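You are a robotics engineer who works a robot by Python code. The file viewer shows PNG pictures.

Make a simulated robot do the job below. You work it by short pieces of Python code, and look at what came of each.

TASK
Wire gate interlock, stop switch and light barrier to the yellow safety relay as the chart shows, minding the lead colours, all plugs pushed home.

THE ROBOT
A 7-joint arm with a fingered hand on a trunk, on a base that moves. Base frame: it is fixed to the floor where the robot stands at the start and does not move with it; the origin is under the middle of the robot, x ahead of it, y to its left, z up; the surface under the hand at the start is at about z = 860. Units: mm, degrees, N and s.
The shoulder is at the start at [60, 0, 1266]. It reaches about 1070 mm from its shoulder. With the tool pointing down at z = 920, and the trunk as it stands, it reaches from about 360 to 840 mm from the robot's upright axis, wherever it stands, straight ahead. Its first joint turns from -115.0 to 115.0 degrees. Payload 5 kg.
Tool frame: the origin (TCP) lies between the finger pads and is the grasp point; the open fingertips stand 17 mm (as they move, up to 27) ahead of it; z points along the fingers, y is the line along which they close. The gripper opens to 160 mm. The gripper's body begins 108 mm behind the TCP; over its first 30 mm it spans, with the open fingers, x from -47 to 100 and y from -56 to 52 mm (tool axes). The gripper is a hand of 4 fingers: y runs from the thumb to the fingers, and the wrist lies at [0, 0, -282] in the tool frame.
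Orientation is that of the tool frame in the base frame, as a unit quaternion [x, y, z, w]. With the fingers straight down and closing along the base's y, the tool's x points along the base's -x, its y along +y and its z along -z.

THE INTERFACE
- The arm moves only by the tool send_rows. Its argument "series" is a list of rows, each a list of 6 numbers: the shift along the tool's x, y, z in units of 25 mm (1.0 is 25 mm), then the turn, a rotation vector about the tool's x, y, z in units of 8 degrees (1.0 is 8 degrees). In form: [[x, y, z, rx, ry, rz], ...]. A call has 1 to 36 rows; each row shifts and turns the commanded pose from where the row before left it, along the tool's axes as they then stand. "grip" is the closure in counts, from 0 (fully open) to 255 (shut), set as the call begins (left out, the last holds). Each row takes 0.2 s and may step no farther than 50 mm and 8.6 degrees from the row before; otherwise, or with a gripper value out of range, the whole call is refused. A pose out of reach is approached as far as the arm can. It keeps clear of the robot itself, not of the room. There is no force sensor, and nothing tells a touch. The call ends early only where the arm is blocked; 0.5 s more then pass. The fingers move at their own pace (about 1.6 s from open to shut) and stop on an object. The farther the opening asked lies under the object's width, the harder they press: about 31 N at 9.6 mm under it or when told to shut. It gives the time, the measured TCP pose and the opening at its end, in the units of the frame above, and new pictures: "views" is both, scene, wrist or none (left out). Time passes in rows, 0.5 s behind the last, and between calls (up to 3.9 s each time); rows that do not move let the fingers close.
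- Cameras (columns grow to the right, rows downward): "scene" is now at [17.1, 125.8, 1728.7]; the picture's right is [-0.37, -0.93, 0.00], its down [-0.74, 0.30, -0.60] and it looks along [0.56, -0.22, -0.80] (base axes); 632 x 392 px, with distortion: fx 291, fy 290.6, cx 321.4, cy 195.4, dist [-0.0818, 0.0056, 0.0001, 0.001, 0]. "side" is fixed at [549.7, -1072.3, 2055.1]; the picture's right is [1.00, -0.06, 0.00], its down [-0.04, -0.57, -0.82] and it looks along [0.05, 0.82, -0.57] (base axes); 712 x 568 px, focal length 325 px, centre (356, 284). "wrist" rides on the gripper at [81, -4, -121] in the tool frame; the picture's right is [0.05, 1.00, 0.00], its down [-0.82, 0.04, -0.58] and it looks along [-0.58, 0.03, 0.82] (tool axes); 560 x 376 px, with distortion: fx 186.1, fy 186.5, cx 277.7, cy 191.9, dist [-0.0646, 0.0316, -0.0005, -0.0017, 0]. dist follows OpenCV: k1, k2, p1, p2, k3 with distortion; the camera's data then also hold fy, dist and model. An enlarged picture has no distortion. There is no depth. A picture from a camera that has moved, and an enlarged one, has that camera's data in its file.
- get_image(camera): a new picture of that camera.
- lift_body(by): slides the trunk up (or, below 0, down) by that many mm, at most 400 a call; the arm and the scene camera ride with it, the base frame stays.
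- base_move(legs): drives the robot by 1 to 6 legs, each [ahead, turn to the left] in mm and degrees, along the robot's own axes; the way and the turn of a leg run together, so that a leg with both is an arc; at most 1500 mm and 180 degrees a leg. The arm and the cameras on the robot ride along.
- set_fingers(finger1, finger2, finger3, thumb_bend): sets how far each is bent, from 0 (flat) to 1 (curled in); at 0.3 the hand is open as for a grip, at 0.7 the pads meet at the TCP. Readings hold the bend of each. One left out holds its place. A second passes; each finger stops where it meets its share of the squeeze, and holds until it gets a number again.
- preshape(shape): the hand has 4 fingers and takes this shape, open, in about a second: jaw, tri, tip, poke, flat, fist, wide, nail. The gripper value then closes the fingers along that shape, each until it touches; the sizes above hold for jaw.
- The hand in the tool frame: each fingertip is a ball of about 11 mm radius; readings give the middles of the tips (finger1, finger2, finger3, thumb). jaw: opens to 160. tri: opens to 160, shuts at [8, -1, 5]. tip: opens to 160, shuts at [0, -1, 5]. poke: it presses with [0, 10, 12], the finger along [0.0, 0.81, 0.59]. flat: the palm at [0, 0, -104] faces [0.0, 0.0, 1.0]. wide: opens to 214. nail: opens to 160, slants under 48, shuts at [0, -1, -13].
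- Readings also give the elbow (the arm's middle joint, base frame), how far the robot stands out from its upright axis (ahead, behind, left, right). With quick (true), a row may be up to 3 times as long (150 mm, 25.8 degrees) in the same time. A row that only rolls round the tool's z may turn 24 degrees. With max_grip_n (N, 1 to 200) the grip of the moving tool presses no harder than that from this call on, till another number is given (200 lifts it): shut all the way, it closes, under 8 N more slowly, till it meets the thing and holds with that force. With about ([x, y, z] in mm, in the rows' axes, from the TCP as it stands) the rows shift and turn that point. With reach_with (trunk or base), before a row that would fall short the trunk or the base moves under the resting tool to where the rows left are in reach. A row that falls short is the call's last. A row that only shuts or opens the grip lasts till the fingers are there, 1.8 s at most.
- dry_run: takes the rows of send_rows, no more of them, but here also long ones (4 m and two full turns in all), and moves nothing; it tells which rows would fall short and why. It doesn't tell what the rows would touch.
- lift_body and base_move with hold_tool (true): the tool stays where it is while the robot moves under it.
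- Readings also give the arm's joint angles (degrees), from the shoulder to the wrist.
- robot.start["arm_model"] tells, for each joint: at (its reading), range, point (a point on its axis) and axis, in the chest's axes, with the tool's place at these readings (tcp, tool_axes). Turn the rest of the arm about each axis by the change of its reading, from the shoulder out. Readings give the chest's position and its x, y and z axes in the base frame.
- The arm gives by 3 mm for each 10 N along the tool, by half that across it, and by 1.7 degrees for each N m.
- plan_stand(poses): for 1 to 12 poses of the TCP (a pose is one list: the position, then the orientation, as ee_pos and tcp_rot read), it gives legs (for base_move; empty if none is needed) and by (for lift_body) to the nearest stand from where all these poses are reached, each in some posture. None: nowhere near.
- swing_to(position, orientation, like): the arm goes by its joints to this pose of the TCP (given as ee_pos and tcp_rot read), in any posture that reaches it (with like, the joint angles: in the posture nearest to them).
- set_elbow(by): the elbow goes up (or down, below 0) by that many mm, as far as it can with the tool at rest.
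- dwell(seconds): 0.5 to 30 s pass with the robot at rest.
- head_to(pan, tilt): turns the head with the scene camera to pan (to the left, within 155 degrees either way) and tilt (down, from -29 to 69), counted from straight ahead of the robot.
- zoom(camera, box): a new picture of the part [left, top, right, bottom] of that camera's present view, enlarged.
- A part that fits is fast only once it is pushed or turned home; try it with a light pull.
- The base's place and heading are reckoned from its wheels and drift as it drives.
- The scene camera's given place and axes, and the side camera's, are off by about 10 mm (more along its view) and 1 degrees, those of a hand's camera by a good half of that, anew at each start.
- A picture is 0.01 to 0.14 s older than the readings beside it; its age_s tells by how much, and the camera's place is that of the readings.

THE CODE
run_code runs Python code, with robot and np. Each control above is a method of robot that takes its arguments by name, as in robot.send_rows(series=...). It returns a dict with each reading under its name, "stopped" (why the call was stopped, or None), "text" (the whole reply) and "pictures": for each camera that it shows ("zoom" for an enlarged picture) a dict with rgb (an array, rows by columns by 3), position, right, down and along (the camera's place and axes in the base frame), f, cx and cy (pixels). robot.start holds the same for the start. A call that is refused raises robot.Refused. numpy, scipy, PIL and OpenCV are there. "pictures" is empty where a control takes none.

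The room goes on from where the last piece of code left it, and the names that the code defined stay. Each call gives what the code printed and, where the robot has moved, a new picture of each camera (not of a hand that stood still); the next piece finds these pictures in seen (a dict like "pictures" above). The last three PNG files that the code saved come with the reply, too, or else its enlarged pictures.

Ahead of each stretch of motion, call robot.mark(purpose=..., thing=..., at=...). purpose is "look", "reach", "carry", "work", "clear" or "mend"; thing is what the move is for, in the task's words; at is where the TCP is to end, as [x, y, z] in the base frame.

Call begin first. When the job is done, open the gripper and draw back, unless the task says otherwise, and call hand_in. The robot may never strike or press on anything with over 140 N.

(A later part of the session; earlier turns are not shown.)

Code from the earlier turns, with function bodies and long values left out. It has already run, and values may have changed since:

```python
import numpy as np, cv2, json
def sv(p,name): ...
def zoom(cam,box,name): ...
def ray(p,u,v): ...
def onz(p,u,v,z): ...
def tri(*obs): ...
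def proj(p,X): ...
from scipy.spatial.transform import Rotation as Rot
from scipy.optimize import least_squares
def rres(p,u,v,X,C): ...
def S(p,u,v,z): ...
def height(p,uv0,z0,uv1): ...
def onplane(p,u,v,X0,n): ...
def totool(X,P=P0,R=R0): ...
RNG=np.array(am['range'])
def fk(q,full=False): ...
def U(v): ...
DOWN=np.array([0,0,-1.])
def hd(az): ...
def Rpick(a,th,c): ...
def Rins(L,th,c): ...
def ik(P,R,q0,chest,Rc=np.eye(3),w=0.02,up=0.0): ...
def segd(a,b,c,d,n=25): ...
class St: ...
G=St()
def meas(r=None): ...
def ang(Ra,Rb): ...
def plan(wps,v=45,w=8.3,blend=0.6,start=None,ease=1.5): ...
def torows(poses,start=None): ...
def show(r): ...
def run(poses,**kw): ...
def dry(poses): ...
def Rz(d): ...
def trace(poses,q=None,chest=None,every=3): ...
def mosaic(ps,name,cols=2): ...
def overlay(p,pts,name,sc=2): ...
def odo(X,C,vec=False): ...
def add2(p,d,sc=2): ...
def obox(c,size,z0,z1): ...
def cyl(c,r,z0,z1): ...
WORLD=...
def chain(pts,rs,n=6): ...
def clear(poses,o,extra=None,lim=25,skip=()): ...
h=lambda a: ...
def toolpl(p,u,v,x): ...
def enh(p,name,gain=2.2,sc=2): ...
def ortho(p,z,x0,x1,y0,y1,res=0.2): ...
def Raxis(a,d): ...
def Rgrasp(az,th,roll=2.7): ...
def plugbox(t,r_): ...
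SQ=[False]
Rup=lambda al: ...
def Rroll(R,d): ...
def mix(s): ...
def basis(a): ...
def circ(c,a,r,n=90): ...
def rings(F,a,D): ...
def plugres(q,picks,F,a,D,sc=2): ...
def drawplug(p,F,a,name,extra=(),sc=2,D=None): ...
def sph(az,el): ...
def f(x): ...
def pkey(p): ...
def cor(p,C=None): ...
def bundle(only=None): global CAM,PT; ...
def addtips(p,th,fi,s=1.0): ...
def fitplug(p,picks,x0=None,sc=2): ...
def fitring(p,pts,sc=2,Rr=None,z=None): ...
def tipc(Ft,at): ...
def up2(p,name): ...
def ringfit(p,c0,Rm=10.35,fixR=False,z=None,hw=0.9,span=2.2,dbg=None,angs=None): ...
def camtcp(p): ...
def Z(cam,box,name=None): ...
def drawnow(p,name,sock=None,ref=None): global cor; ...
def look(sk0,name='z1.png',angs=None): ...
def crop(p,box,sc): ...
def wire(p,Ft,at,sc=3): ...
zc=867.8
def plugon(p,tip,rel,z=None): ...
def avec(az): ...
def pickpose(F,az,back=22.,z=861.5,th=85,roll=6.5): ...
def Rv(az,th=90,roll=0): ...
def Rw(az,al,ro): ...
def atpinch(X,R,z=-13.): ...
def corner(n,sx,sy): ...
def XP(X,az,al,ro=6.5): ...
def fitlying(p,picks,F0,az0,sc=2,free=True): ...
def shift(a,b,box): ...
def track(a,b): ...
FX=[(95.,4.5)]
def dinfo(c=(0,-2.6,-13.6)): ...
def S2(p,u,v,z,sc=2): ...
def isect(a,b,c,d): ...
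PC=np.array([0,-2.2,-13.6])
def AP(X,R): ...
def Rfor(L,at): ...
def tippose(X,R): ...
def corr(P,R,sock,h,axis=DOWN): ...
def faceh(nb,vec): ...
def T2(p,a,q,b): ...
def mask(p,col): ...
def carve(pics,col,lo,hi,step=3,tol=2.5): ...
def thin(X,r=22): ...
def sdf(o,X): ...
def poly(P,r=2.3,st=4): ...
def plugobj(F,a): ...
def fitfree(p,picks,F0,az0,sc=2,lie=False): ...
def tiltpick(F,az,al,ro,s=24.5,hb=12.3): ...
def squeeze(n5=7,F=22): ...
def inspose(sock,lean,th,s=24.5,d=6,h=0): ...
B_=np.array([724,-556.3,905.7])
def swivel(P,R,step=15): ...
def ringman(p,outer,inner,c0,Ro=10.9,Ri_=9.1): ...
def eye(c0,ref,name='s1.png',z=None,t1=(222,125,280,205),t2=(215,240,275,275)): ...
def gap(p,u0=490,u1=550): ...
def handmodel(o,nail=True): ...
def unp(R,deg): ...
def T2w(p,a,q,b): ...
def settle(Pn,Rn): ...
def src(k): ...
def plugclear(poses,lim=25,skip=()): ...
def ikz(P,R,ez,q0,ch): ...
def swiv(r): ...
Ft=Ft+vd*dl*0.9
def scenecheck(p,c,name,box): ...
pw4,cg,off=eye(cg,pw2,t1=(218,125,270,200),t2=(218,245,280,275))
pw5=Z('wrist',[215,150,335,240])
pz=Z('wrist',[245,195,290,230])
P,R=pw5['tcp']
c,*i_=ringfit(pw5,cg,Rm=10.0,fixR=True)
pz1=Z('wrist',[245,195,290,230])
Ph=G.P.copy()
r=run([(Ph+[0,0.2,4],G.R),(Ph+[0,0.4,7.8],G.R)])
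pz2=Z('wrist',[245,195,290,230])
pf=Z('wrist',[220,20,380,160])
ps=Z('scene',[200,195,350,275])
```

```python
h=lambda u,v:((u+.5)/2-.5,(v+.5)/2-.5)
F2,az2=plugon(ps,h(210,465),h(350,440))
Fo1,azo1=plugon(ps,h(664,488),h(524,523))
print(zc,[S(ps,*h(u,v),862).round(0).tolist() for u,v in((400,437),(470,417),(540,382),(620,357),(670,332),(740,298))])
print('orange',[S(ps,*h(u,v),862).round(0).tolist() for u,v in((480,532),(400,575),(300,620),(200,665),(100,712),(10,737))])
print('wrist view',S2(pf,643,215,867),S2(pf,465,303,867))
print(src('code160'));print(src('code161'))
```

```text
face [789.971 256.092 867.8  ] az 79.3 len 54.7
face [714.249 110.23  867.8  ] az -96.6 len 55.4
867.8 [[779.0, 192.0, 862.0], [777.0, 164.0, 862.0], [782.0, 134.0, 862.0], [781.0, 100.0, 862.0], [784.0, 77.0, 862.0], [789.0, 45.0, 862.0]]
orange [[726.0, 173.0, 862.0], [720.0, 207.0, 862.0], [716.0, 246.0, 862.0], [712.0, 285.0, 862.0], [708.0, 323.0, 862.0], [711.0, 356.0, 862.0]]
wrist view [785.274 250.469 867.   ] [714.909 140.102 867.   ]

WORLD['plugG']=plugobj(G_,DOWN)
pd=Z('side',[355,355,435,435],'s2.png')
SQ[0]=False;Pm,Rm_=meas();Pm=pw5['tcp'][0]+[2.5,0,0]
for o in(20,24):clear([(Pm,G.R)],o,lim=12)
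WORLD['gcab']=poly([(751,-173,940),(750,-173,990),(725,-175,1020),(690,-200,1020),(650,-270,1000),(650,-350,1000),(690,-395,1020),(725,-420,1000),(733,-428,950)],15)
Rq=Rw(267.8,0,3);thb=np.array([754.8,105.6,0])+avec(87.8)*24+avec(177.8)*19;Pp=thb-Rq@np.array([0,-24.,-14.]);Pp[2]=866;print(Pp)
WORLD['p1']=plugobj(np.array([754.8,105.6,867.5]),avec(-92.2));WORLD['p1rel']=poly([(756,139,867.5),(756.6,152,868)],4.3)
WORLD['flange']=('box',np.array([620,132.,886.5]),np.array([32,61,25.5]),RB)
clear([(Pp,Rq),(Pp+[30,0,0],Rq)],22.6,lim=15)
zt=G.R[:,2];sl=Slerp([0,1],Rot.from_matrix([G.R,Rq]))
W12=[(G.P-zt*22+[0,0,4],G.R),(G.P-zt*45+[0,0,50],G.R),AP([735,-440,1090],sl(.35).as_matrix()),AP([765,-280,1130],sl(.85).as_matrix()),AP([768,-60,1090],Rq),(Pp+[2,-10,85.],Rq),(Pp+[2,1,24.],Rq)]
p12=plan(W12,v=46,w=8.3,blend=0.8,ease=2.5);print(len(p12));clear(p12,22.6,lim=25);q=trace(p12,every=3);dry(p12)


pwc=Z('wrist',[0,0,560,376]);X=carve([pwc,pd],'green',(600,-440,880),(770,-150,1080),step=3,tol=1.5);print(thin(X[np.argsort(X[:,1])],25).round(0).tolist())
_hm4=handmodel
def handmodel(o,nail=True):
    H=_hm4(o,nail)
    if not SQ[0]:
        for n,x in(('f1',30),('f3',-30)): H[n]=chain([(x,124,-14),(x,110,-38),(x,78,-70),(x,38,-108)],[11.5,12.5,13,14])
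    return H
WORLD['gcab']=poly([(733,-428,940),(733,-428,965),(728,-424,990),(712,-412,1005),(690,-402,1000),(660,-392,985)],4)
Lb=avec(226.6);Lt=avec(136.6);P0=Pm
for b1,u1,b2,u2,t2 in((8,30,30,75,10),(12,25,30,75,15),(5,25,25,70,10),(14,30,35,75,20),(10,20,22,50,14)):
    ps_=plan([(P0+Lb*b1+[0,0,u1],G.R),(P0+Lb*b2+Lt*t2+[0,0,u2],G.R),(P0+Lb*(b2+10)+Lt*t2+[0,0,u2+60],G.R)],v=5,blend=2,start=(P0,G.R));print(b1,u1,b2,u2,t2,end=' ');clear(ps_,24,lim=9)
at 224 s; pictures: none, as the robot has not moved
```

```python
def iks(P,R,n=40,ch=None,seed=0):
    rng=np.random.default_rng(seed);ch=np.array(G.last['chest position']) if ch is None else ch;out=[]
    for k in range(n):
        q0=np.r_[rng.uniform(-40,70),rng.uniform(20,80),0,rng.uniform(50,120),rng.uniform(-160,160),rng.uniform(-140,140),rng.uniform(-170,170)]
        def f(q):
            p,r,pts=fk(q,True);return np.r_[p+ch-P,Rot.from_matrix(r.T@R).as_rotvec()*300,0.05*q[2]]
        s=least_squares(f,q0,bounds=(RNG[:,0],RNG[:,1]))
        if np.linalg.norm(s.fun[:6])<1 and not any(np.abs(s.x-o).max()<8 for o in out): out.append(s.x)
    return [o.round(0).astype(int).tolist() for o in out]
Pn,Rn=pickpose(np.array([787,256,867.5]),81,back=24,z=856.8,th=87,roll=7.5);print('pick',Pn,iks(Pn,Rn))
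for a in(170,185,200,215):
    P_,R_=inspose(B_,a,87,s=27,d=5);print('blue',a,iks(P_,R_));SQ[0]=True;FX[0]=(94.5,4.5);clear([(P_,R_)],14,lim=25)
for sq in(False,True):
    SQ[0]=sq;clear([(Pn+[0,0,2],Rn)],22.6 if not sq else 14,lim=25)
```

```text
pick [781.302 233.027 856.8  ] [[-36, 57, -19, 95, 24, 47, 172], [-22, 55, 0, 95, -158, -41, 33], [-2, 59, 27, 95, 164, -44, 62], [-22, 55, 0, 95, 0, 41, -169], [17, 138, 124, 95, 156, 160, 172]]
blue 170 [[71, 76, 0, 89, -30, -95, 131], [71, 76, 0, 89, 93, 95, -106], [15, 142, -95, 89, -164, 106, -31], [30, 97, -52, 89, 41, -132, -172]]
[(('block', 'table'), (14.1, 0)), (('thumb', 'bluebox'), (14.9, 0)), (('f2', 'bluebox'), (15.1, 0)), (('wrist', 'card'), (23.8, 0))]
blue 185 [[74, 81, 0, 75, -48, -97, 144], [74, 81, 0, 75, 73, 97, -96], [36, 144, -118, 75, -164, 119, -38], [42, 95, -49, 75, 25, -139, -172]]
[(('block', 'table'), (14.1, 0)), (('thumb', 'bluebox'), (14.8, 0)), (('f2', 'bluebox'), (15.4, 0))]
blue 200 [[74, 89, 0, 54, -59, -107, 162], [74, 88, 0, 54, 53, 107, -87], [56, 139, -141, 54, -164, 129, -49], [54, 96, -43, 54, 5, -139, -172]]
[(('block', 'table'), (14.1, 0)), (('thumb', 'bluebox'), (14.7, 0)), (('f2', 'bluebox'), (15.4, 0))]
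blue 215 []
[(('block', 'table'), (14.1, 0)), (('thumb', 'bluebox'), (14.8, 0)), (('f2', 'bluebox'), (15.4, 0)), (('f2', 'sensor'), (21.4, 0))]
[(('thumb', 'table'), (-2.9, 0)), (('f2', 'table'), (0.9, 0)), (('f1', 'flange'), (5.6, 0)), (('f1', 'mplate'), (16.2, 0)), (('f1', 'table'), (16.3, 0)), (('f3', 'table'), (19.4, 0))]
[(('f1', 'table'), (-5.9, 0)), (('f3', 'table'), (-2.8, 0)), (('thumb', 'table'), (-2.3, 0)), (('f2', 'table'), (0.3, 0)), (('f1', 'mplate'), (21.1, 0))]
at 224 s; pictures: none, as the robot has not moved
```

```python
pd=Z('side',[360,305,430,395],'s1.png');pwc=Z('wrist',[200,20,380,220]);ps2=Z('scene',[220,165,390,260])
X=carve([pwc,pd,ps2],'purple',(680,-240,858),(820,215,1060),step=3,tol=1.8);pc_=thin(X[np.argsort(X[:,1])],25);print(pc_.round(0).tolist())
Bs=np.array([748.3,-217.5,906.3])
WORLD['plugB']=plugobj(Bs,DOWN)
```

```text
[[749.0, -213.0, 941.0], [748.0, -203.0, 979.0], [748.0, -208.0, 921.0], [743.0, -185.0, 992.0], [740.0, -160.0, 992.0], [737.0, -136.0, 986.0], [736.0, -116.0, 975.0], [731.0, -95.0, 968.0], [730.0, -76.0, 955.0], [734.0, -54.0, 941.0], [746.0, -34.0, 926.0], [758.0, -18.0, 914.0], [769.0, 4.0, 899.0], [778.0, 24.0, 888.0], [779.0, 49.0, 875.0], [781.0, 68.0, 865.0], [780.0, 206.0, 869.0]]
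at 224 s; pictures: s1.png
```

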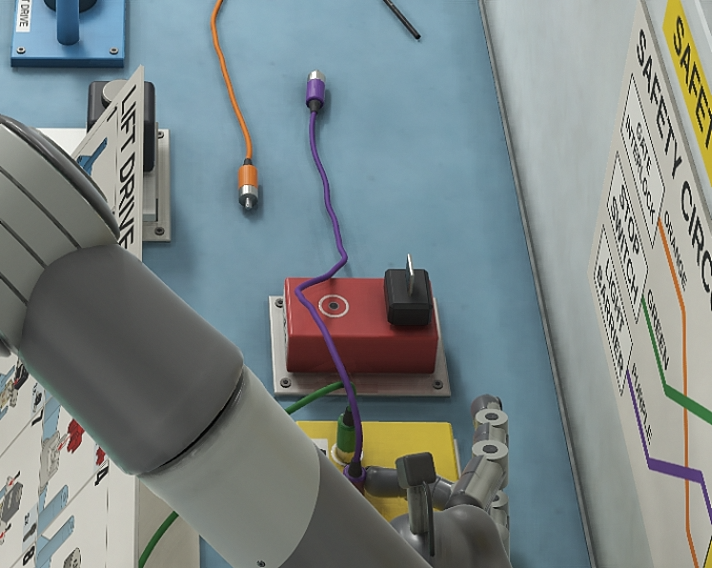

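```python
print(plugon(pd,(316.5,69),(313.5,112)))
WORLD['pcab']=poly([(748,-217,940),(749,-215,965),(747,-200,988),(743,-185,993),(740,-160,992),(737,-136,986),(731,-95,968),(730,-76,955),(734,-54,941),(758,-18,914),(778,24,888),(781,68,865),(778,164,862),(779,205,866)],3)
WORLD['p2']=plugobj(np.array([787,256,867.5]),avec(81))
Pn,Rq=pickpose(np.array([788,256,867.5]),80,back=24,z=856.8,th=87,roll=7.5);Pn[:2]+=[2,1]
SQ[0]=False
Pr=G.P+[-0.3,-0.6,-0.8];R0=G.R.copy();P0=pz2['tcp'][0]+[0,0,0];X0=Pr+R0@PC;Lb=avec(-81.4);print(P0,Pr)
W15=[AP(X0+Lb*16+[0,0,20],unp(R0,4)),AP(X0+Lb*32+[0,0,70],unp(R0,22)),XP([768,-190,1075],-52,-22,3),XP([778,-30,1075],-5,-3,5),XP([784,140,1010],48,3,7),(Pn+[0,-5,70.],Rq),(Pn+[0,0,24.],Rq)]
p15=plan(W15,v=44,w=8.3,blend=0.6,ease=2.5);print(len(p15));dP=P0-Pr
clear([(P+dP,R) for P,R in p15[:8]],24,lim=15);clear(p15[8:],24,lim=30);q=trace(p15,every=2);dry(p15)
```

```text
face [789.768 256.841 867.8  ] az 79.6 len 55.6
(array([789.768, 256.841, 867.8  ]), np.float64(79.61251149289001))
[ 747.77  -209.26   926.728] [ 750.088 -207.143  928.821]
27
[(('thumb', 'plugB'), (4.9, 0)), (('f2', 'plugB'), (5.7, 0)), (('thumb', 'pcab'), (10.1, 0)), (('f2', 'pcab'), (11.4, 0))]
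[(('thumb', 'p2'), (10.5, 18)), (('f2', 'p2'), (11.9, 18)), (('f1', 'flange'), (13.5, 18)), (('thumb', 'table'), (19.1, 18)), (('f2', 'table'), (23.0, 18)), (('thumb', 'pcab'), (28.4, 18)), (('f2', 'pcab'), (29.8, 18))]
0 [ 751. -212.  936.] [ 55.  82.  24.  56. -26. 122. -94.] e0.0 elb [ 524. -308. 1282.] card 83
2 [ 754. -233.  974.] [ 56.  70.  25.  66. -24. 109. -85.] e0.0 elb [ 509. -305. 1361.] card 141
4 [ 758. -228. 1011.] [ 55.  58.  28.  77. -26.  97. -80.] e0.0 elb [ 499. -277. 1436.] card 179
6 [ 763. -204. 1040.] [ 53.  50.  31.  85. -30.  89. -80.] e0.0 elb [ 494. -242. 1487.] card 174
8 [ 767. -172. 1062.] [ 50.  42.  35.  92. -33.  81. -80.] e0.0 elb [ 485. -206. 1527.] card 170
10 [ 771. -121. 1063.] [ 48.  38.  38. 100. -34.  73. -83.] e0.0 elb [ 483. -180. 1547.] card 168
12 [ 775.  -69. 1062.] [ 44.  35.  42. 106. -36.  65. -86.] e0.0 elb [ 481. -155. 1563.] card 166
14 [ 778.  -17. 1057.] [ 41.  34.  45. 110. -39.  58. -89.] e0.0 elb [ 485. -136. 1569.] card 163
16 [ 779.   36. 1038.] [ 36.  37.  47. 111. -42.  56. -96.] e0.0 elb [ 508. -128. 1557.] card 168
18 [ 781.   88. 1018.] [  31.   41.   48.  110.  -46.   54. -103.] e0.0 elb [ 535. -118. 1539.] card 188
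20 [782. 140. 996.] [  26.   46.   48.  108.  -50.   54. -112.] e0.0 elb [ 564. -101. 1516.] card 217
22 [783. 185. 962.] [  19.   52.   48.  103.  -55.   56. -122.] e0.0 elb [ 599.  -78. 1481.] card 252
24 [784. 228. 915.] [  12.   60.   46.   97.  -60.   57. -131.] e0.0 elb [ 632.  -46. 1435.] card 246
26 [784. 234. 881.] [  10.   64.   45.   96.  -62.   55. -130.] e0.0 elb [ 644.  -38. 1411.] card 231
27 every row is in reach
fingertips at the last pose, as now bent (base frame): [[685.0, 220.0, 888.0], [772.0, 234.0, 893.0], [695.0, 279.0, 891.0], [803.0, 229.0, 893.0]]
at 224 s; pictures: scene, wrist, side
```

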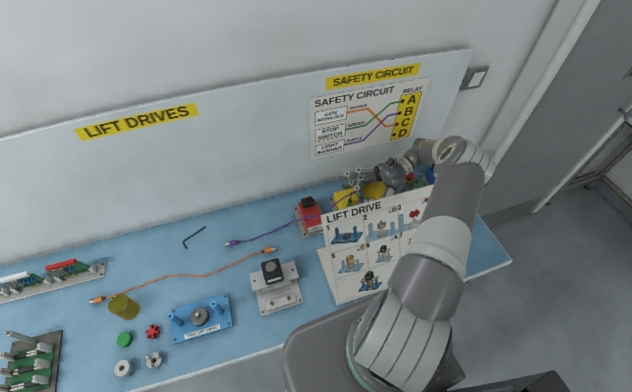

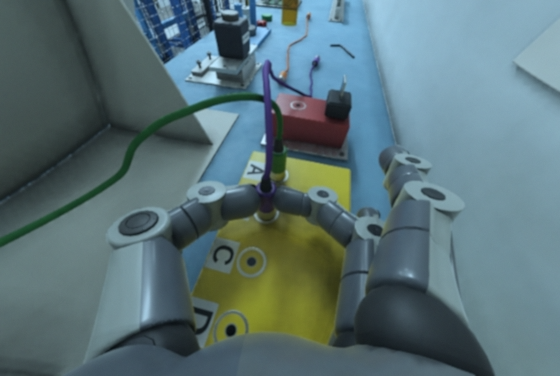

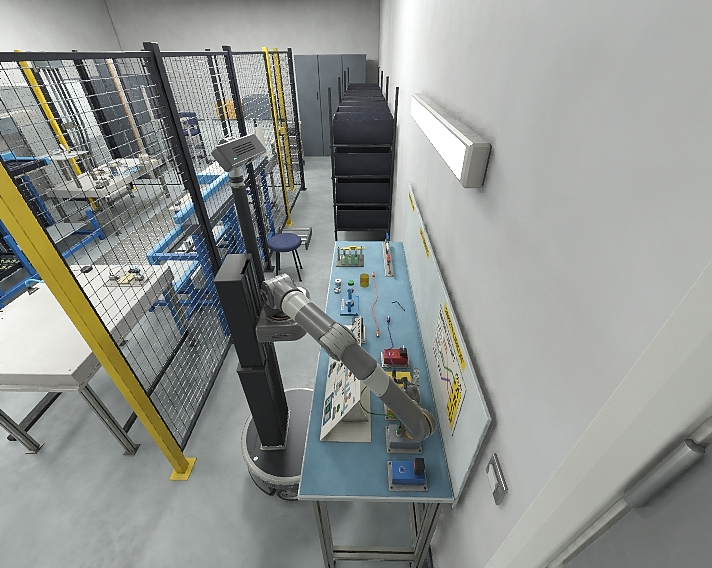

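```python
robot.mark(purpose='clear',thing='purple plug in relay socket B',at=[float(a) for a in W15[1][0]])
r=run([(Pr,R0)]*3,grip=217,max_grip_n=200)
if r['gripper_width']<19: r=robot.send_rows(series=[[0]*6],grip=217);G.last=r;show(r)
if r['gripper_width']>19:
    robot.mark(purpose='reach',thing='other purple plug',at=[float(a) for a in Pn])
    pA=plan(W15,v=44,w=8.3,blend=0.6,ease=2.5)
    r=run(pA);swiv(r)
    pw2=Z('wrist',[215,140,335,230]);up2(pw2,'s1.png');print(pw2['tcp'][0])
    pd=Z('side',[355,355,445,455],'s2.png')
    pg=Z('side',[384,366,406,388],'s3.png')
```

```text
t 224.7 stopped None P [ 748.8 -206.5  929.4] err [-1.288  0.643  0.579] rot err [-0.16, 0.29, -0.14] w 23.9 bend [0.11, 0.69, 0.09, 0.53] 
 tips [[29.8, 114.6, -6.1], [0.1, 23.3, -12.1], [-29.5, 116.5, -6.5], [-0.3, -25.3, -15.2]] q [54.4, 83.7, 23.9, 55.2, -26.5, 123.8, -95.3] elb [524.8, -307.2, 1271.4] chest [225.8, -1.0, 1263.9]
t 230.6 stopped None P [783.8 232.1 877.7] err [-0.102 -2.03  -3.1  ] rot err [-0.16, 0.03, -0.12] w 24.3 bend [0.01, 0.69, 0.02, 0.55] 
 tips [[29.6, 124.8, -14.7], [0.1, 22.5, -11.2], [-29.5, 124.3, -14.7], [-0.1, -23.9, -14.2]] q [8.0, 62.3, 40.9, 95.1, -57.8, 53.0, -132.3] elb [641.6, -23.6, 1417.5] chest [227.1, -0.1, 1265.8]
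elbow [641.6, -23.6, 1417.5] forearm axis-card 237 (radius 45)
[785.216 232.242 877.249]
at 231 s; pictures: scene, wrist, side, s1.png, s2.png, s3.png
```

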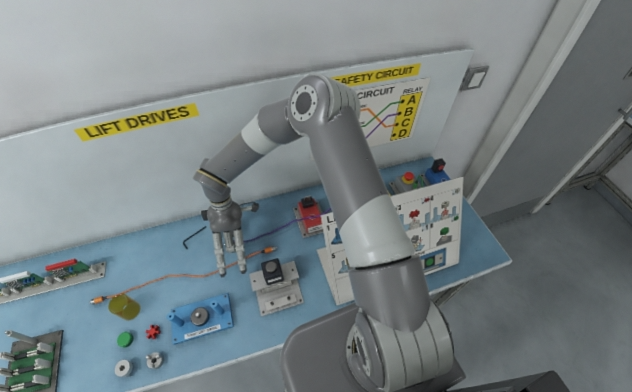

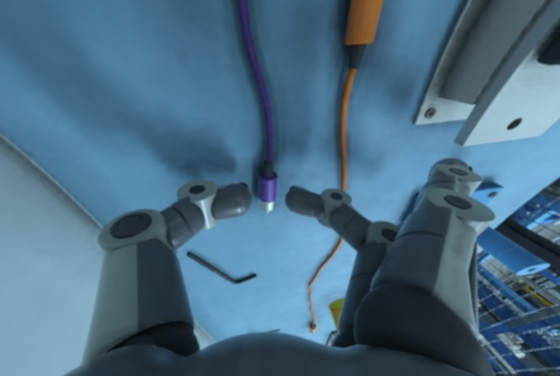

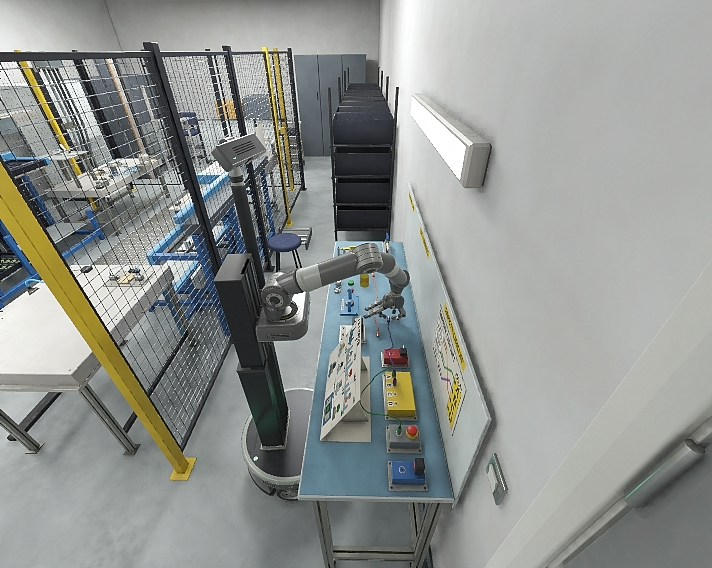

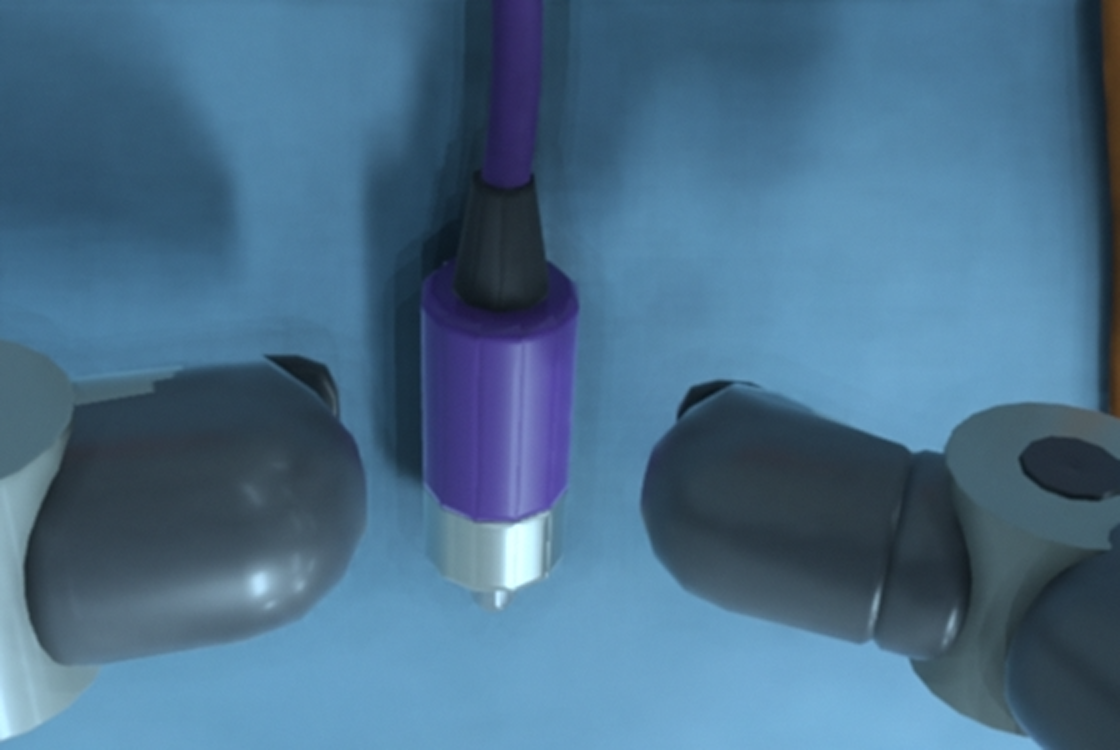

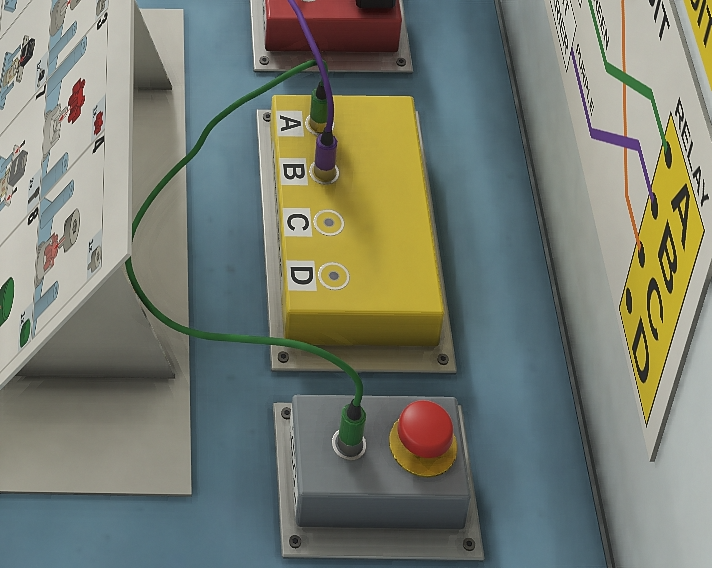

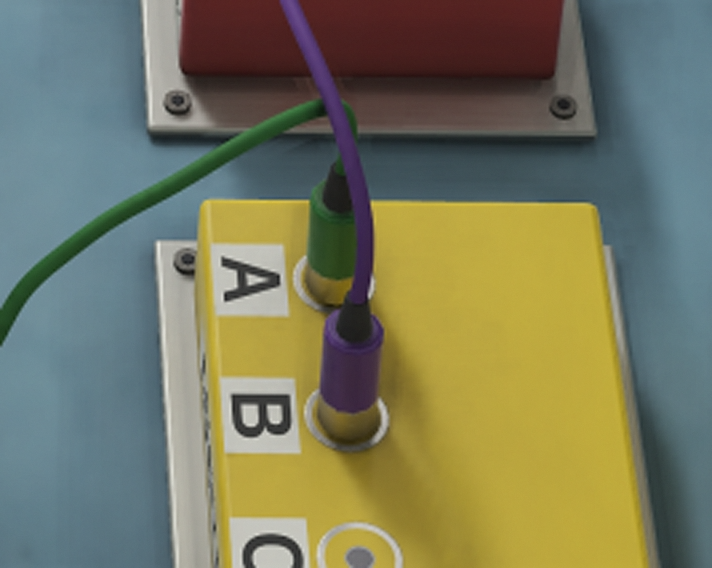

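```python
dc=G.P-pw2['tcp'][0];print(dc)
Fp,ap=fitfree(pw2,dict(sil=[(421,300),(423,400),(424,480),(578,300),(574,400),(567,490)],junc=[(440,505),(475,522),(517,521),(550,509)],front=[(440,575),(475,590),(515,590),(547,577)],back=[(440,325),(480,338),(525,338),(565,325)],rel=[(505,189)],rel0=[(500,311)],pin=[(494,612)]),[786,256],80)
az=np.degrees(np.arctan2(ap[1],ap[0]))
pf2=Z('wrist',[380,60,560,230]);up2(pf2,'s1.png')
Pn,Rn=pickpose(np.r_[Fp[:2],867.5],az,back=24,z=857.6,th=87,roll=7.5);Pn[:2]+=dc[:2]
WORLD.pop('p2');SQ[0]=False;clear([(Pn+[0,0,1.5]-np.r_[dc[:2],0],Rn)],24,lim=18);print(Pn)
print('f1',Pn-np.r_[dc[:2],0]+Rn@np.array([30,124.8,-14.7]))
```

```text
[-1.314  1.888  3.551]
face [788.92  257.242 866.535] az 80.1 el -0.4 rms 0.10
[(('thumb', 'table'), (-2.6, 0)), (('f2', 'table'), (1.3, 0)), (('f1', 'flange'), (8.9, 0)), (('f1', 'table'), (16.6, 0))]
[781.536 236.252 857.6  ]
f1 [657.358 225.139 886.887]
at 231 s; pictures: s1.png
```

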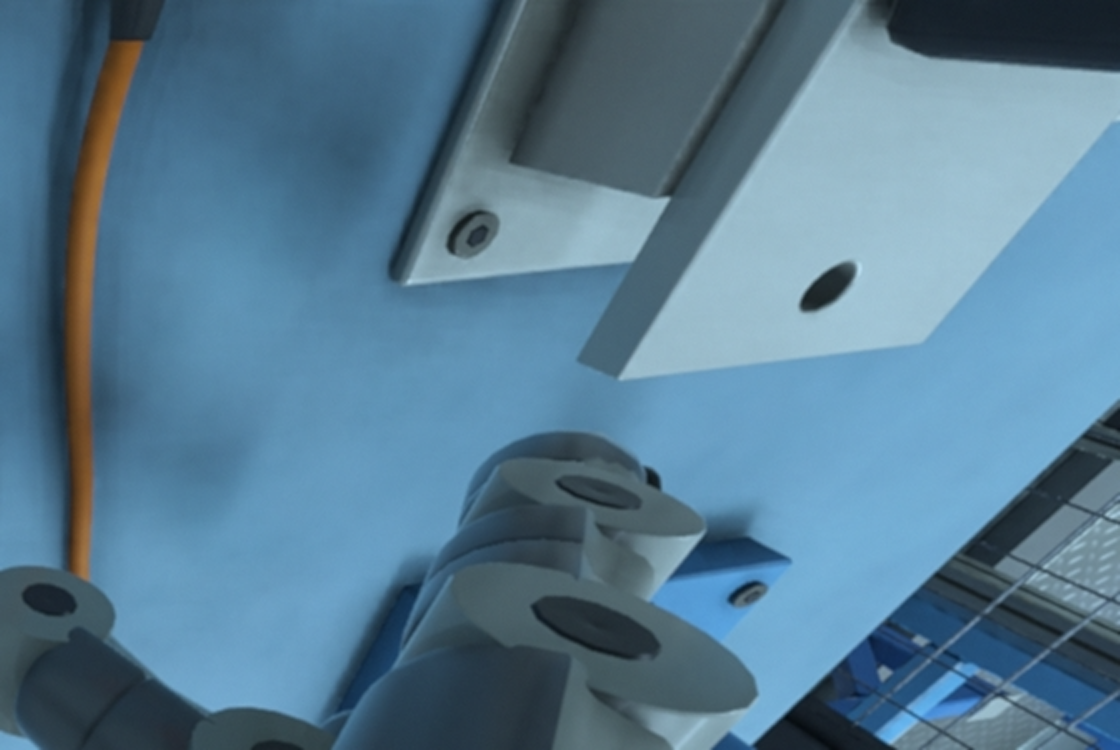

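```python
Pn,Rn=pickpose(np.r_[Fp[:2],867.5],az,back=23.5,z=857.4,th=87,roll=7.5);Pn[:2]+=dc[:2]
robot.mark(purpose='reach',thing='other purple plug',at=[float(a) for a in Pn])
r=run([(Pn+[0,0,z],Rn) for z in (17,9,3,0)])
r=squeeze(5)
robot.mark(purpose='carry',thing='other purple plug to the light barrier socket',at=[735,-556,930])
P,R=G.P.copy(),G.R.copy();r=run([(P+[0,0,z],R) for z in (6,14)])
pw2=Z('wrist',[215,150,335,240]);up2(pw2,'s1.png');print(pw2['tcp'][0])
```

```text
t 231.9 stopped None P [783.3 235.  860.2] err [ 1.678 -1.745  2.8  ] rot err [-0.05, -0.47, -0.38] w 24.7 bend [0.01, 0.69, 0.02, 0.55] 
 tips [[29.6, 124.8, -14.7], [0.1, 22.5, -11.2], [-29.5, 124.3, -14.7], [-0.2, -23.6, -14.9]] q [6.9, 63.7, 39.6, 95.2, -58.6, 50.4, -130.0] elb [646.6, -16.6, 1409.2] chest [225.4, -1.1, 1265.1]
t 233.8 stopped None P [781.7 234.9 860.1] err [ 0.078 -1.845  2.7  ] rot err [-0.03, -0.3, -0.37] w 11.9 bend [0.13, 0.73, 0.2, 0.56] 
 tips [[29.7, 111.2, -4.3], [-1.1, 14.2, -12.3], [-30.5, 102.9, 0.6], [-0.3, -20.5, -15.8]] q [6.9, 63.8, 39.7, 95.1, -58.5, 50.6, -130.2] elb [645.8, -18.2, 1411.2] chest [225.5, -0.9, 1265.0]
t 234.9 stopped None P [781.  234.7 858.9] err [-0.622 -2.045  1.5  ] rot err [-0.09, -0.06, -0.36] w 9.7 bend [0.22, 0.74, 0.25, 0.57] 
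 tips [[29.1, 101.2, 2.3], [0.0, 13.1, -12.3], [-29.6, 97.4, 3.5], [0.2, -19.2, -15.6]] q [7.0, 63.9, 39.8, 94.9, -58.3, 50.9, -130.6] elb [648.1, -21.6, 1409.2] chest [225.6, -0.9, 1265.0]
t 235.7 stopped None P [779.4 234.8 871.7] err [-2.222 -1.945  0.3  ] rot err [-0.09, -0.06, -0.36] w 8.6 bend [0.26, 0.74, 0.26, 0.57] 
 tips [[30.0, 94.9, 3.8], [0.1, 12.2, -12.2], [-30.9, 95.1, 3.4], [0.2, -19.2, -15.6]] q [7.5, 62.6, 40.4, 95.8, -57.9, 51.6, -130.9] elb [644.7, -18.9, 1417.4] chest [225.8, -0.7, 1264.9]
[779.598 234.682 869.743]
at 236 s; pictures: scene, wrist, side, s1.png
```

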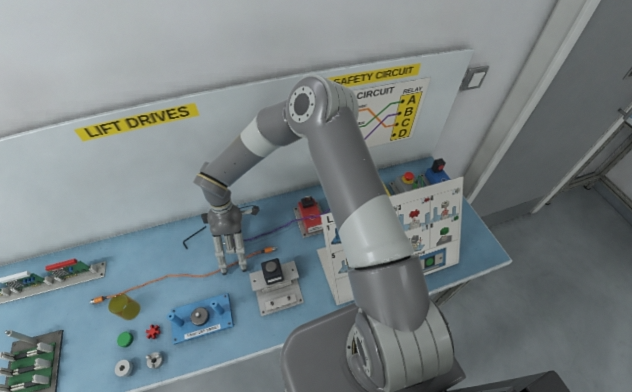

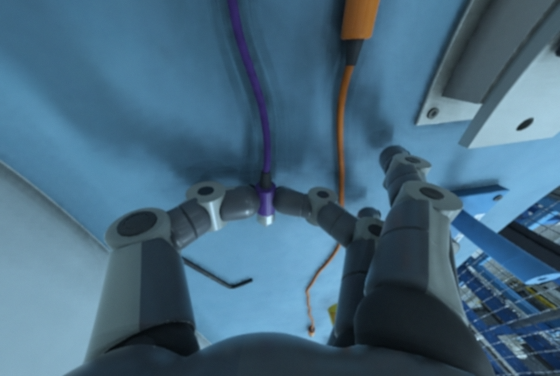

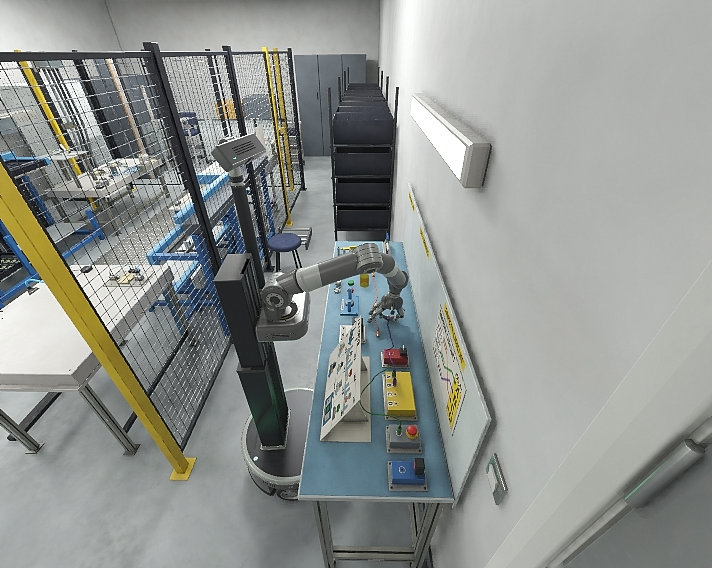

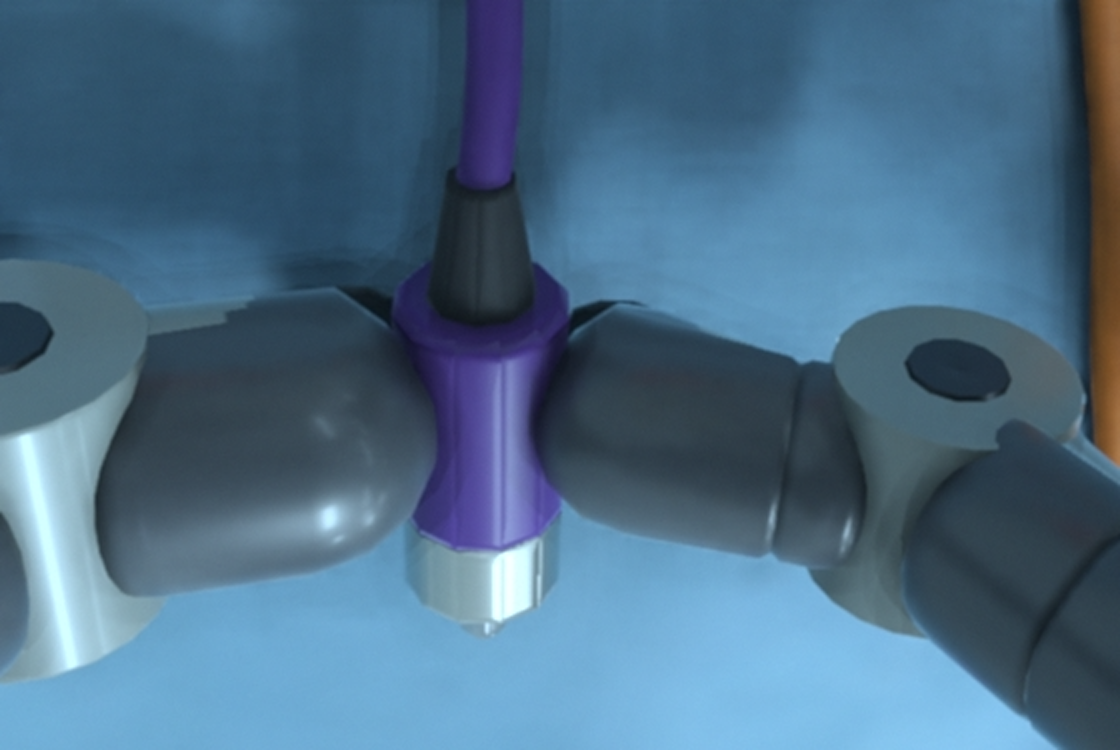

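```python
picks=dict(sil=[(391,310),(569,310),(405,540),(406,575),(561,520),(559,570)],junc=[(418,532),(455,548),(500,549),(540,536)],front=[(425,605),(460,622),(502,622),(540,604)],back=[(415,343),(455,357),(505,357),(548,343)],rel=[(483,191)],rel0=[(481,325)],pin=[(483,637)])
Ft,at=fitplug(pw2,picks,[-23,-1,-6,.05,0]);dinfo((0,-3.4,-13.8));drawnow(pw2,'s1.png')
SQ[0]=True;FX[0]=(95,4)
Ri=Rfor(hd(197),at);clear([tippose(B_-[0,0,10],Ri)],14,lim=25)
W16=[(G.P+[0,0,45.],G.R),XP([787,170,1000],60,9,7),XP([790,40,1135],22,14,6),XP([782,-100,1205],-18,14,5),XP([756,-260,1205],-62,8,4),XP([722,-425,1160],-108,-8,3),XP([700,-540,1085],-146,-42,1),tippose(B_+[-16,-6,62],unp(Ri,8)),tippose(B_+[1.5,2,13],Ri)]
p16=plan(W16,v=42,w=8.4,blend=0.8,ease=2.2);print(len(p16))
WORLD.pop('pcab')
clear(p16[2:],14,lim=30);plugclear(p16[2:]);q=trace(p16,every=2)
print([round(np.linalg.norm(P+R@(Ft-at*47)-np.array([748,-217,953]))) for P,R in p16]);dry(p16)
```

```text
F tool [-23.025  -1.355  -7.265] axis [-0.998, 0.019, 0.065] theta 86.3 at x=0 [ 0.    -1.798 -8.758] rms 0.10
s -23.4 d [0.4 1.6 5. ]
[(('f2', 'bluebox'), (10.6, 0)), (('block', 'table'), (10.9, 0)), (('thumb', 'bluebox'), (11.1, 0)), (('f3', 'table'), (24.5, 0))]
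38
[(('f2', 'sensor'), (26.8, 35))]
plug [('bluebox', (12.8, 35))]
0 [782. 236. 881.] [   8.   62.   41.   96.  -57.   53. -132.] e0.0 elb [ 640.  -22. 1423.] card 238
2 [783. 211. 944.] [  14.   53.   43.  102.  -51.   51. -129.] e0.0 elb [ 608.  -53. 1476.] card 253
4 [ 786.  160. 1001.] [  24.   43.   45.  110.  -40.   45. -122.] e0.0 elb [ 555.  -90. 1531.] card 219
6 [ 789.  105. 1058.] [  33.   32.   46.  115.  -30.   42. -118.] e0.0 elb [ 492.  -99. 1579.] card 188
8 [ 791.   49. 1113.] [  40.   21.   46.  117.  -20.   43. -115.] e0.0 elb [ 432.  -87. 1615.] card 174
10 [ 790.   -9. 1148.] [  45.   15.   44.  118.  -15.   45. -109.] e0.0 elb [ 393.  -70. 1632.] card 171
12 [ 787.  -68. 1177.] [ 49.  10.  41. 117. -16.  48. -99.] e0.0 elb [ 371.  -58. 1640.] card 179
14 [ 781. -129. 1192.] [ 51.  10.  38. 115. -19.  51. -87.] e0.0 elb [ 365.  -61. 1641.] card 181
16 [ 770. -190. 1192.] [ 53.  12.  35. 111. -24.  55. -76.] e0.0 elb [ 371.  -78. 1636.] card 176
18 [ 760. -250. 1191.] [ 55.  16.  32. 106. -28.  60. -65.] e0.0 elb [ 382. -103. 1628.] card 170
20 [ 748. -309. 1179.] [ 58.  21.  29. 100. -29.  65. -58.] e0.0 elb [ 394. -138. 1612.] card 159
22 [ 736. -365. 1163.] [ 61.  28.  26.  93. -27.  70. -52.] e0.0 elb [ 404. -178. 1590.] card 147
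24 [ 725. -420. 1146.] [ 64.  35.  23.  84. -25.  75. -47.] e0.0 elb [ 410. -219. 1562.] card 136
26 [ 719. -462. 1123.] [ 69.  41.  21.  78. -15.  77. -47.] e0.0 elb [ 402. -259. 1531.] card 131
28 [ 713. -499. 1099.] [ 73.  48.  19.  73.  -4.  79. -48.] e0.0 elb [ 388. -297. 1495.] card 138
30 [ 710. -532. 1074.] [ 78.  55.  18.  69.   8.  80. -49.] e0.0 elb [ 370. -329. 1456.] card 155
32 [ 713. -546. 1043.] [ 82.  61.  17.  71.  24.  78. -57.] e0.0 elb [ 347. -353. 1417.] card 166
34 [ 719. -556. 1011.] [ 85.  70.  18.  71.  39.  80. -68.] e0.0 elb [ 331. -374. 1364.] card 184
36 [ 732. -555.  960.] [ 85.  83.  18.  64.  45.  88. -78.] e0.0 elb [ 332. -387. 1276.] card 217
37 [ 734. -554.  951.] [ 85.  85.  18.  62.  45.  90. -79.] e0.0 elb [ 335. -386. 1261.] card 215
[435, 426, 404, 381, 359, 340, 324, 312, 303, 293, 284, 277, 273, 269, 262, 254, 249, 246, 245, 244, 245, 248, 255, 264, 276, 285, 295, 305, 317, 330, 341, 345, 346, 348, 349, 346, 341, 339]
38 every row is in reach
fingertips at the last pose, as now bent (base frame): [[757.0, -649.0, 1013.0], [716.0, -574.0, 988.0], [746.0, -651.0, 954.0], [704.0, -544.0, 989.0]]
at 236 s; pictures: scene, wrist, side, s1.png
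```

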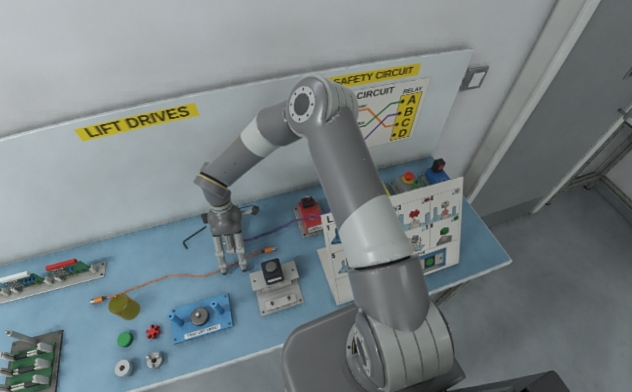

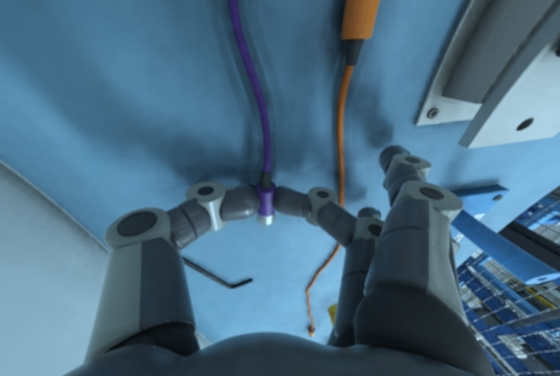

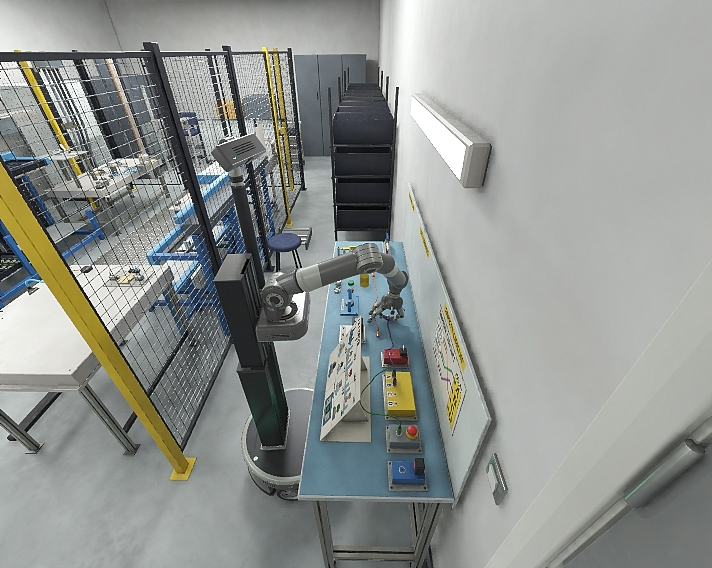

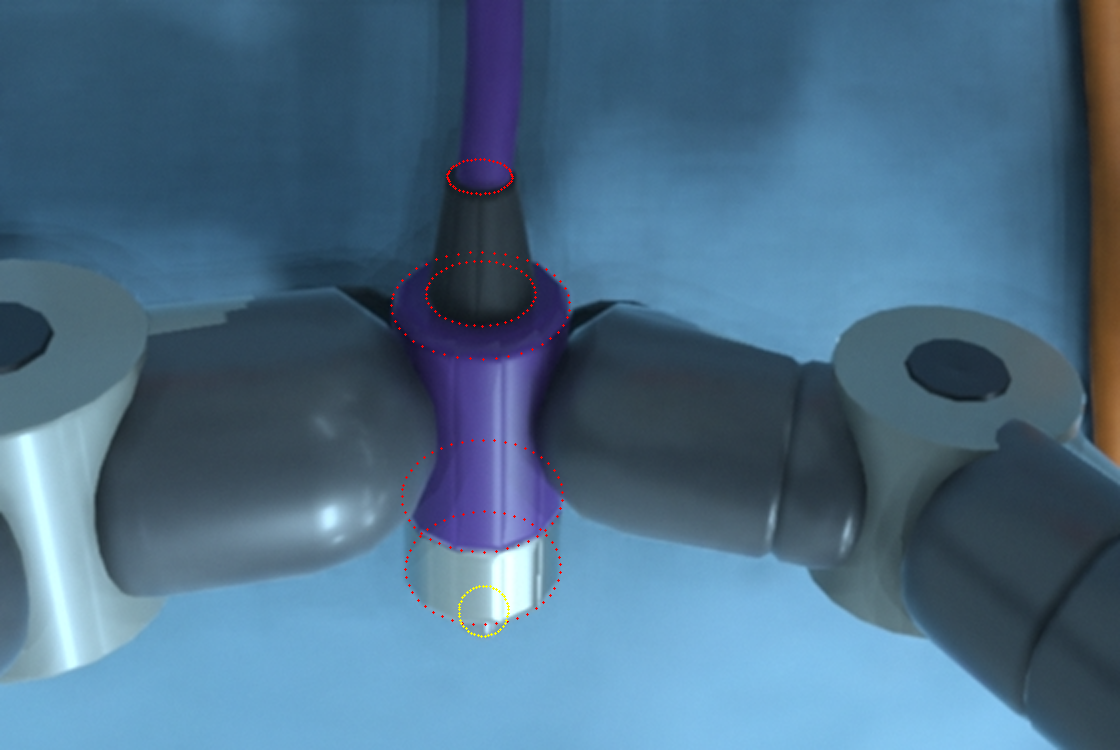

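```python
W16[-1]=tippose(B_+[1,1,16],unp(Ri,1))
p16=plan(W16,v=46,w=8.5,blend=0.8,ease=1.8);print(len(p16));clear(p16[2:],14,lim=30)
if len(p16)<=36:
    robot.mark(purpose='carry',thing='other purple plug to the light barrier socket',at=[float(a) for a in tippose(B_-[0,0,9.4],Ri)[0]])
    pref=pw2;r=run(p16);swiv(r)
    pw2=Z('wrist',[215,160,335,250]);up2(pw2,'s1.png');print(pw2['tcp'][0])
    pd=Z('side',[330,345,460,500],'s2.png')
```

```text
37
[(('f2', 'sensor'), (26.7, 34))]
at 236 s; pictures: none, as the robot has not moved
```

```python
p16=plan(W16,v=48,w=8.5,blend=0.9,ease=1.7);print(len(p16));clear(p16[2:],14,lim=30)
if len(p16)<=36:
    robot.mark(purpose='carry',thing='other purple plug to the light barrier socket',at=[float(a) for a in tippose(B_-[0,0,9.4],Ri)[0]])
    pref=pw2;r=run(p16);swiv(r)
    pw2=Z('wrist',[215,160,335,250]);up2(pw2,'s1.png');print(pw2['tcp'][0])
    pd=Z('side',[330,345,460,500],'s2.png')
```

```text
37
[(('f2', 'sensor'), (26.7, 34))]
at 236 s; pictures: none, as the robot has not moved
```

```python
W16=[(G.P+[0,0,32.],Rz(-2)@G.R),XP([787,170,1000],58,7,7),XP([790,40,1135],22,9,6),XP([782,-100,1205],-18,8,5),XP([756,-260,1205],-62,0,4),XP([722,-425,1160],-106,-17,3),XP([700,-540,1085],-142,-48,1),tippose(B_+[-16,-6,66],Rz(3)@unp(Ri,11)),tippose(B_+[1,1,20],unp(Ri,1.5))]
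p16=plan(W16,v=47,w=8.5,blend=0.9,ease=1.7);print(len(p16));clear(p16[2:],14,lim=35)
if len(p16)<=36:
    robot.mark(purpose='carry',thing='other purple plug to the light barrier socket',at=[float(a) for a in tippose(B_-[0,0,9.4],Ri)[0]])
    pref=pw2;r=run(p16);swiv(r)
    pw2=Z('wrist',[215,160,335,250]);up2(pw2,'s1.png');print(pw2['tcp'][0])
    pd=Z('side',[330,345,460,500],'s2.png')
```

```text
35
[(('f2', 'sensor'), (26.5, 32)), (('thumb', 'sensor'), (33.7, 32))]
t 243.3 stopped None P [ 733.5 -556.9  958.3] err [-1.222 -2.118  0.988] rot err [0.15, 0.15, -0.16] w 8.5 bend [0.27, 0.74, 0.26, 0.88] 
 tips [[30.0, 94.9, 3.8], [-0.4, 12.4, -11.9], [-29.1, 95.2, 4.9], [0.2, -17.8, -16.1]] q [94.4, 87.8, 36.3, 63.9, 30.7, 76.4, -68.0] elb [276.5, -388.2, 1248.4] chest [226.3, 0.6, 1263.5]
elbow [276.5, -388.2, 1248.4] forearm axis-card 238 (radius 45)
[ 732.019 -557.215  955.774]
at 243 s; pictures: scene, wrist, side, s1.png, s2.png
```

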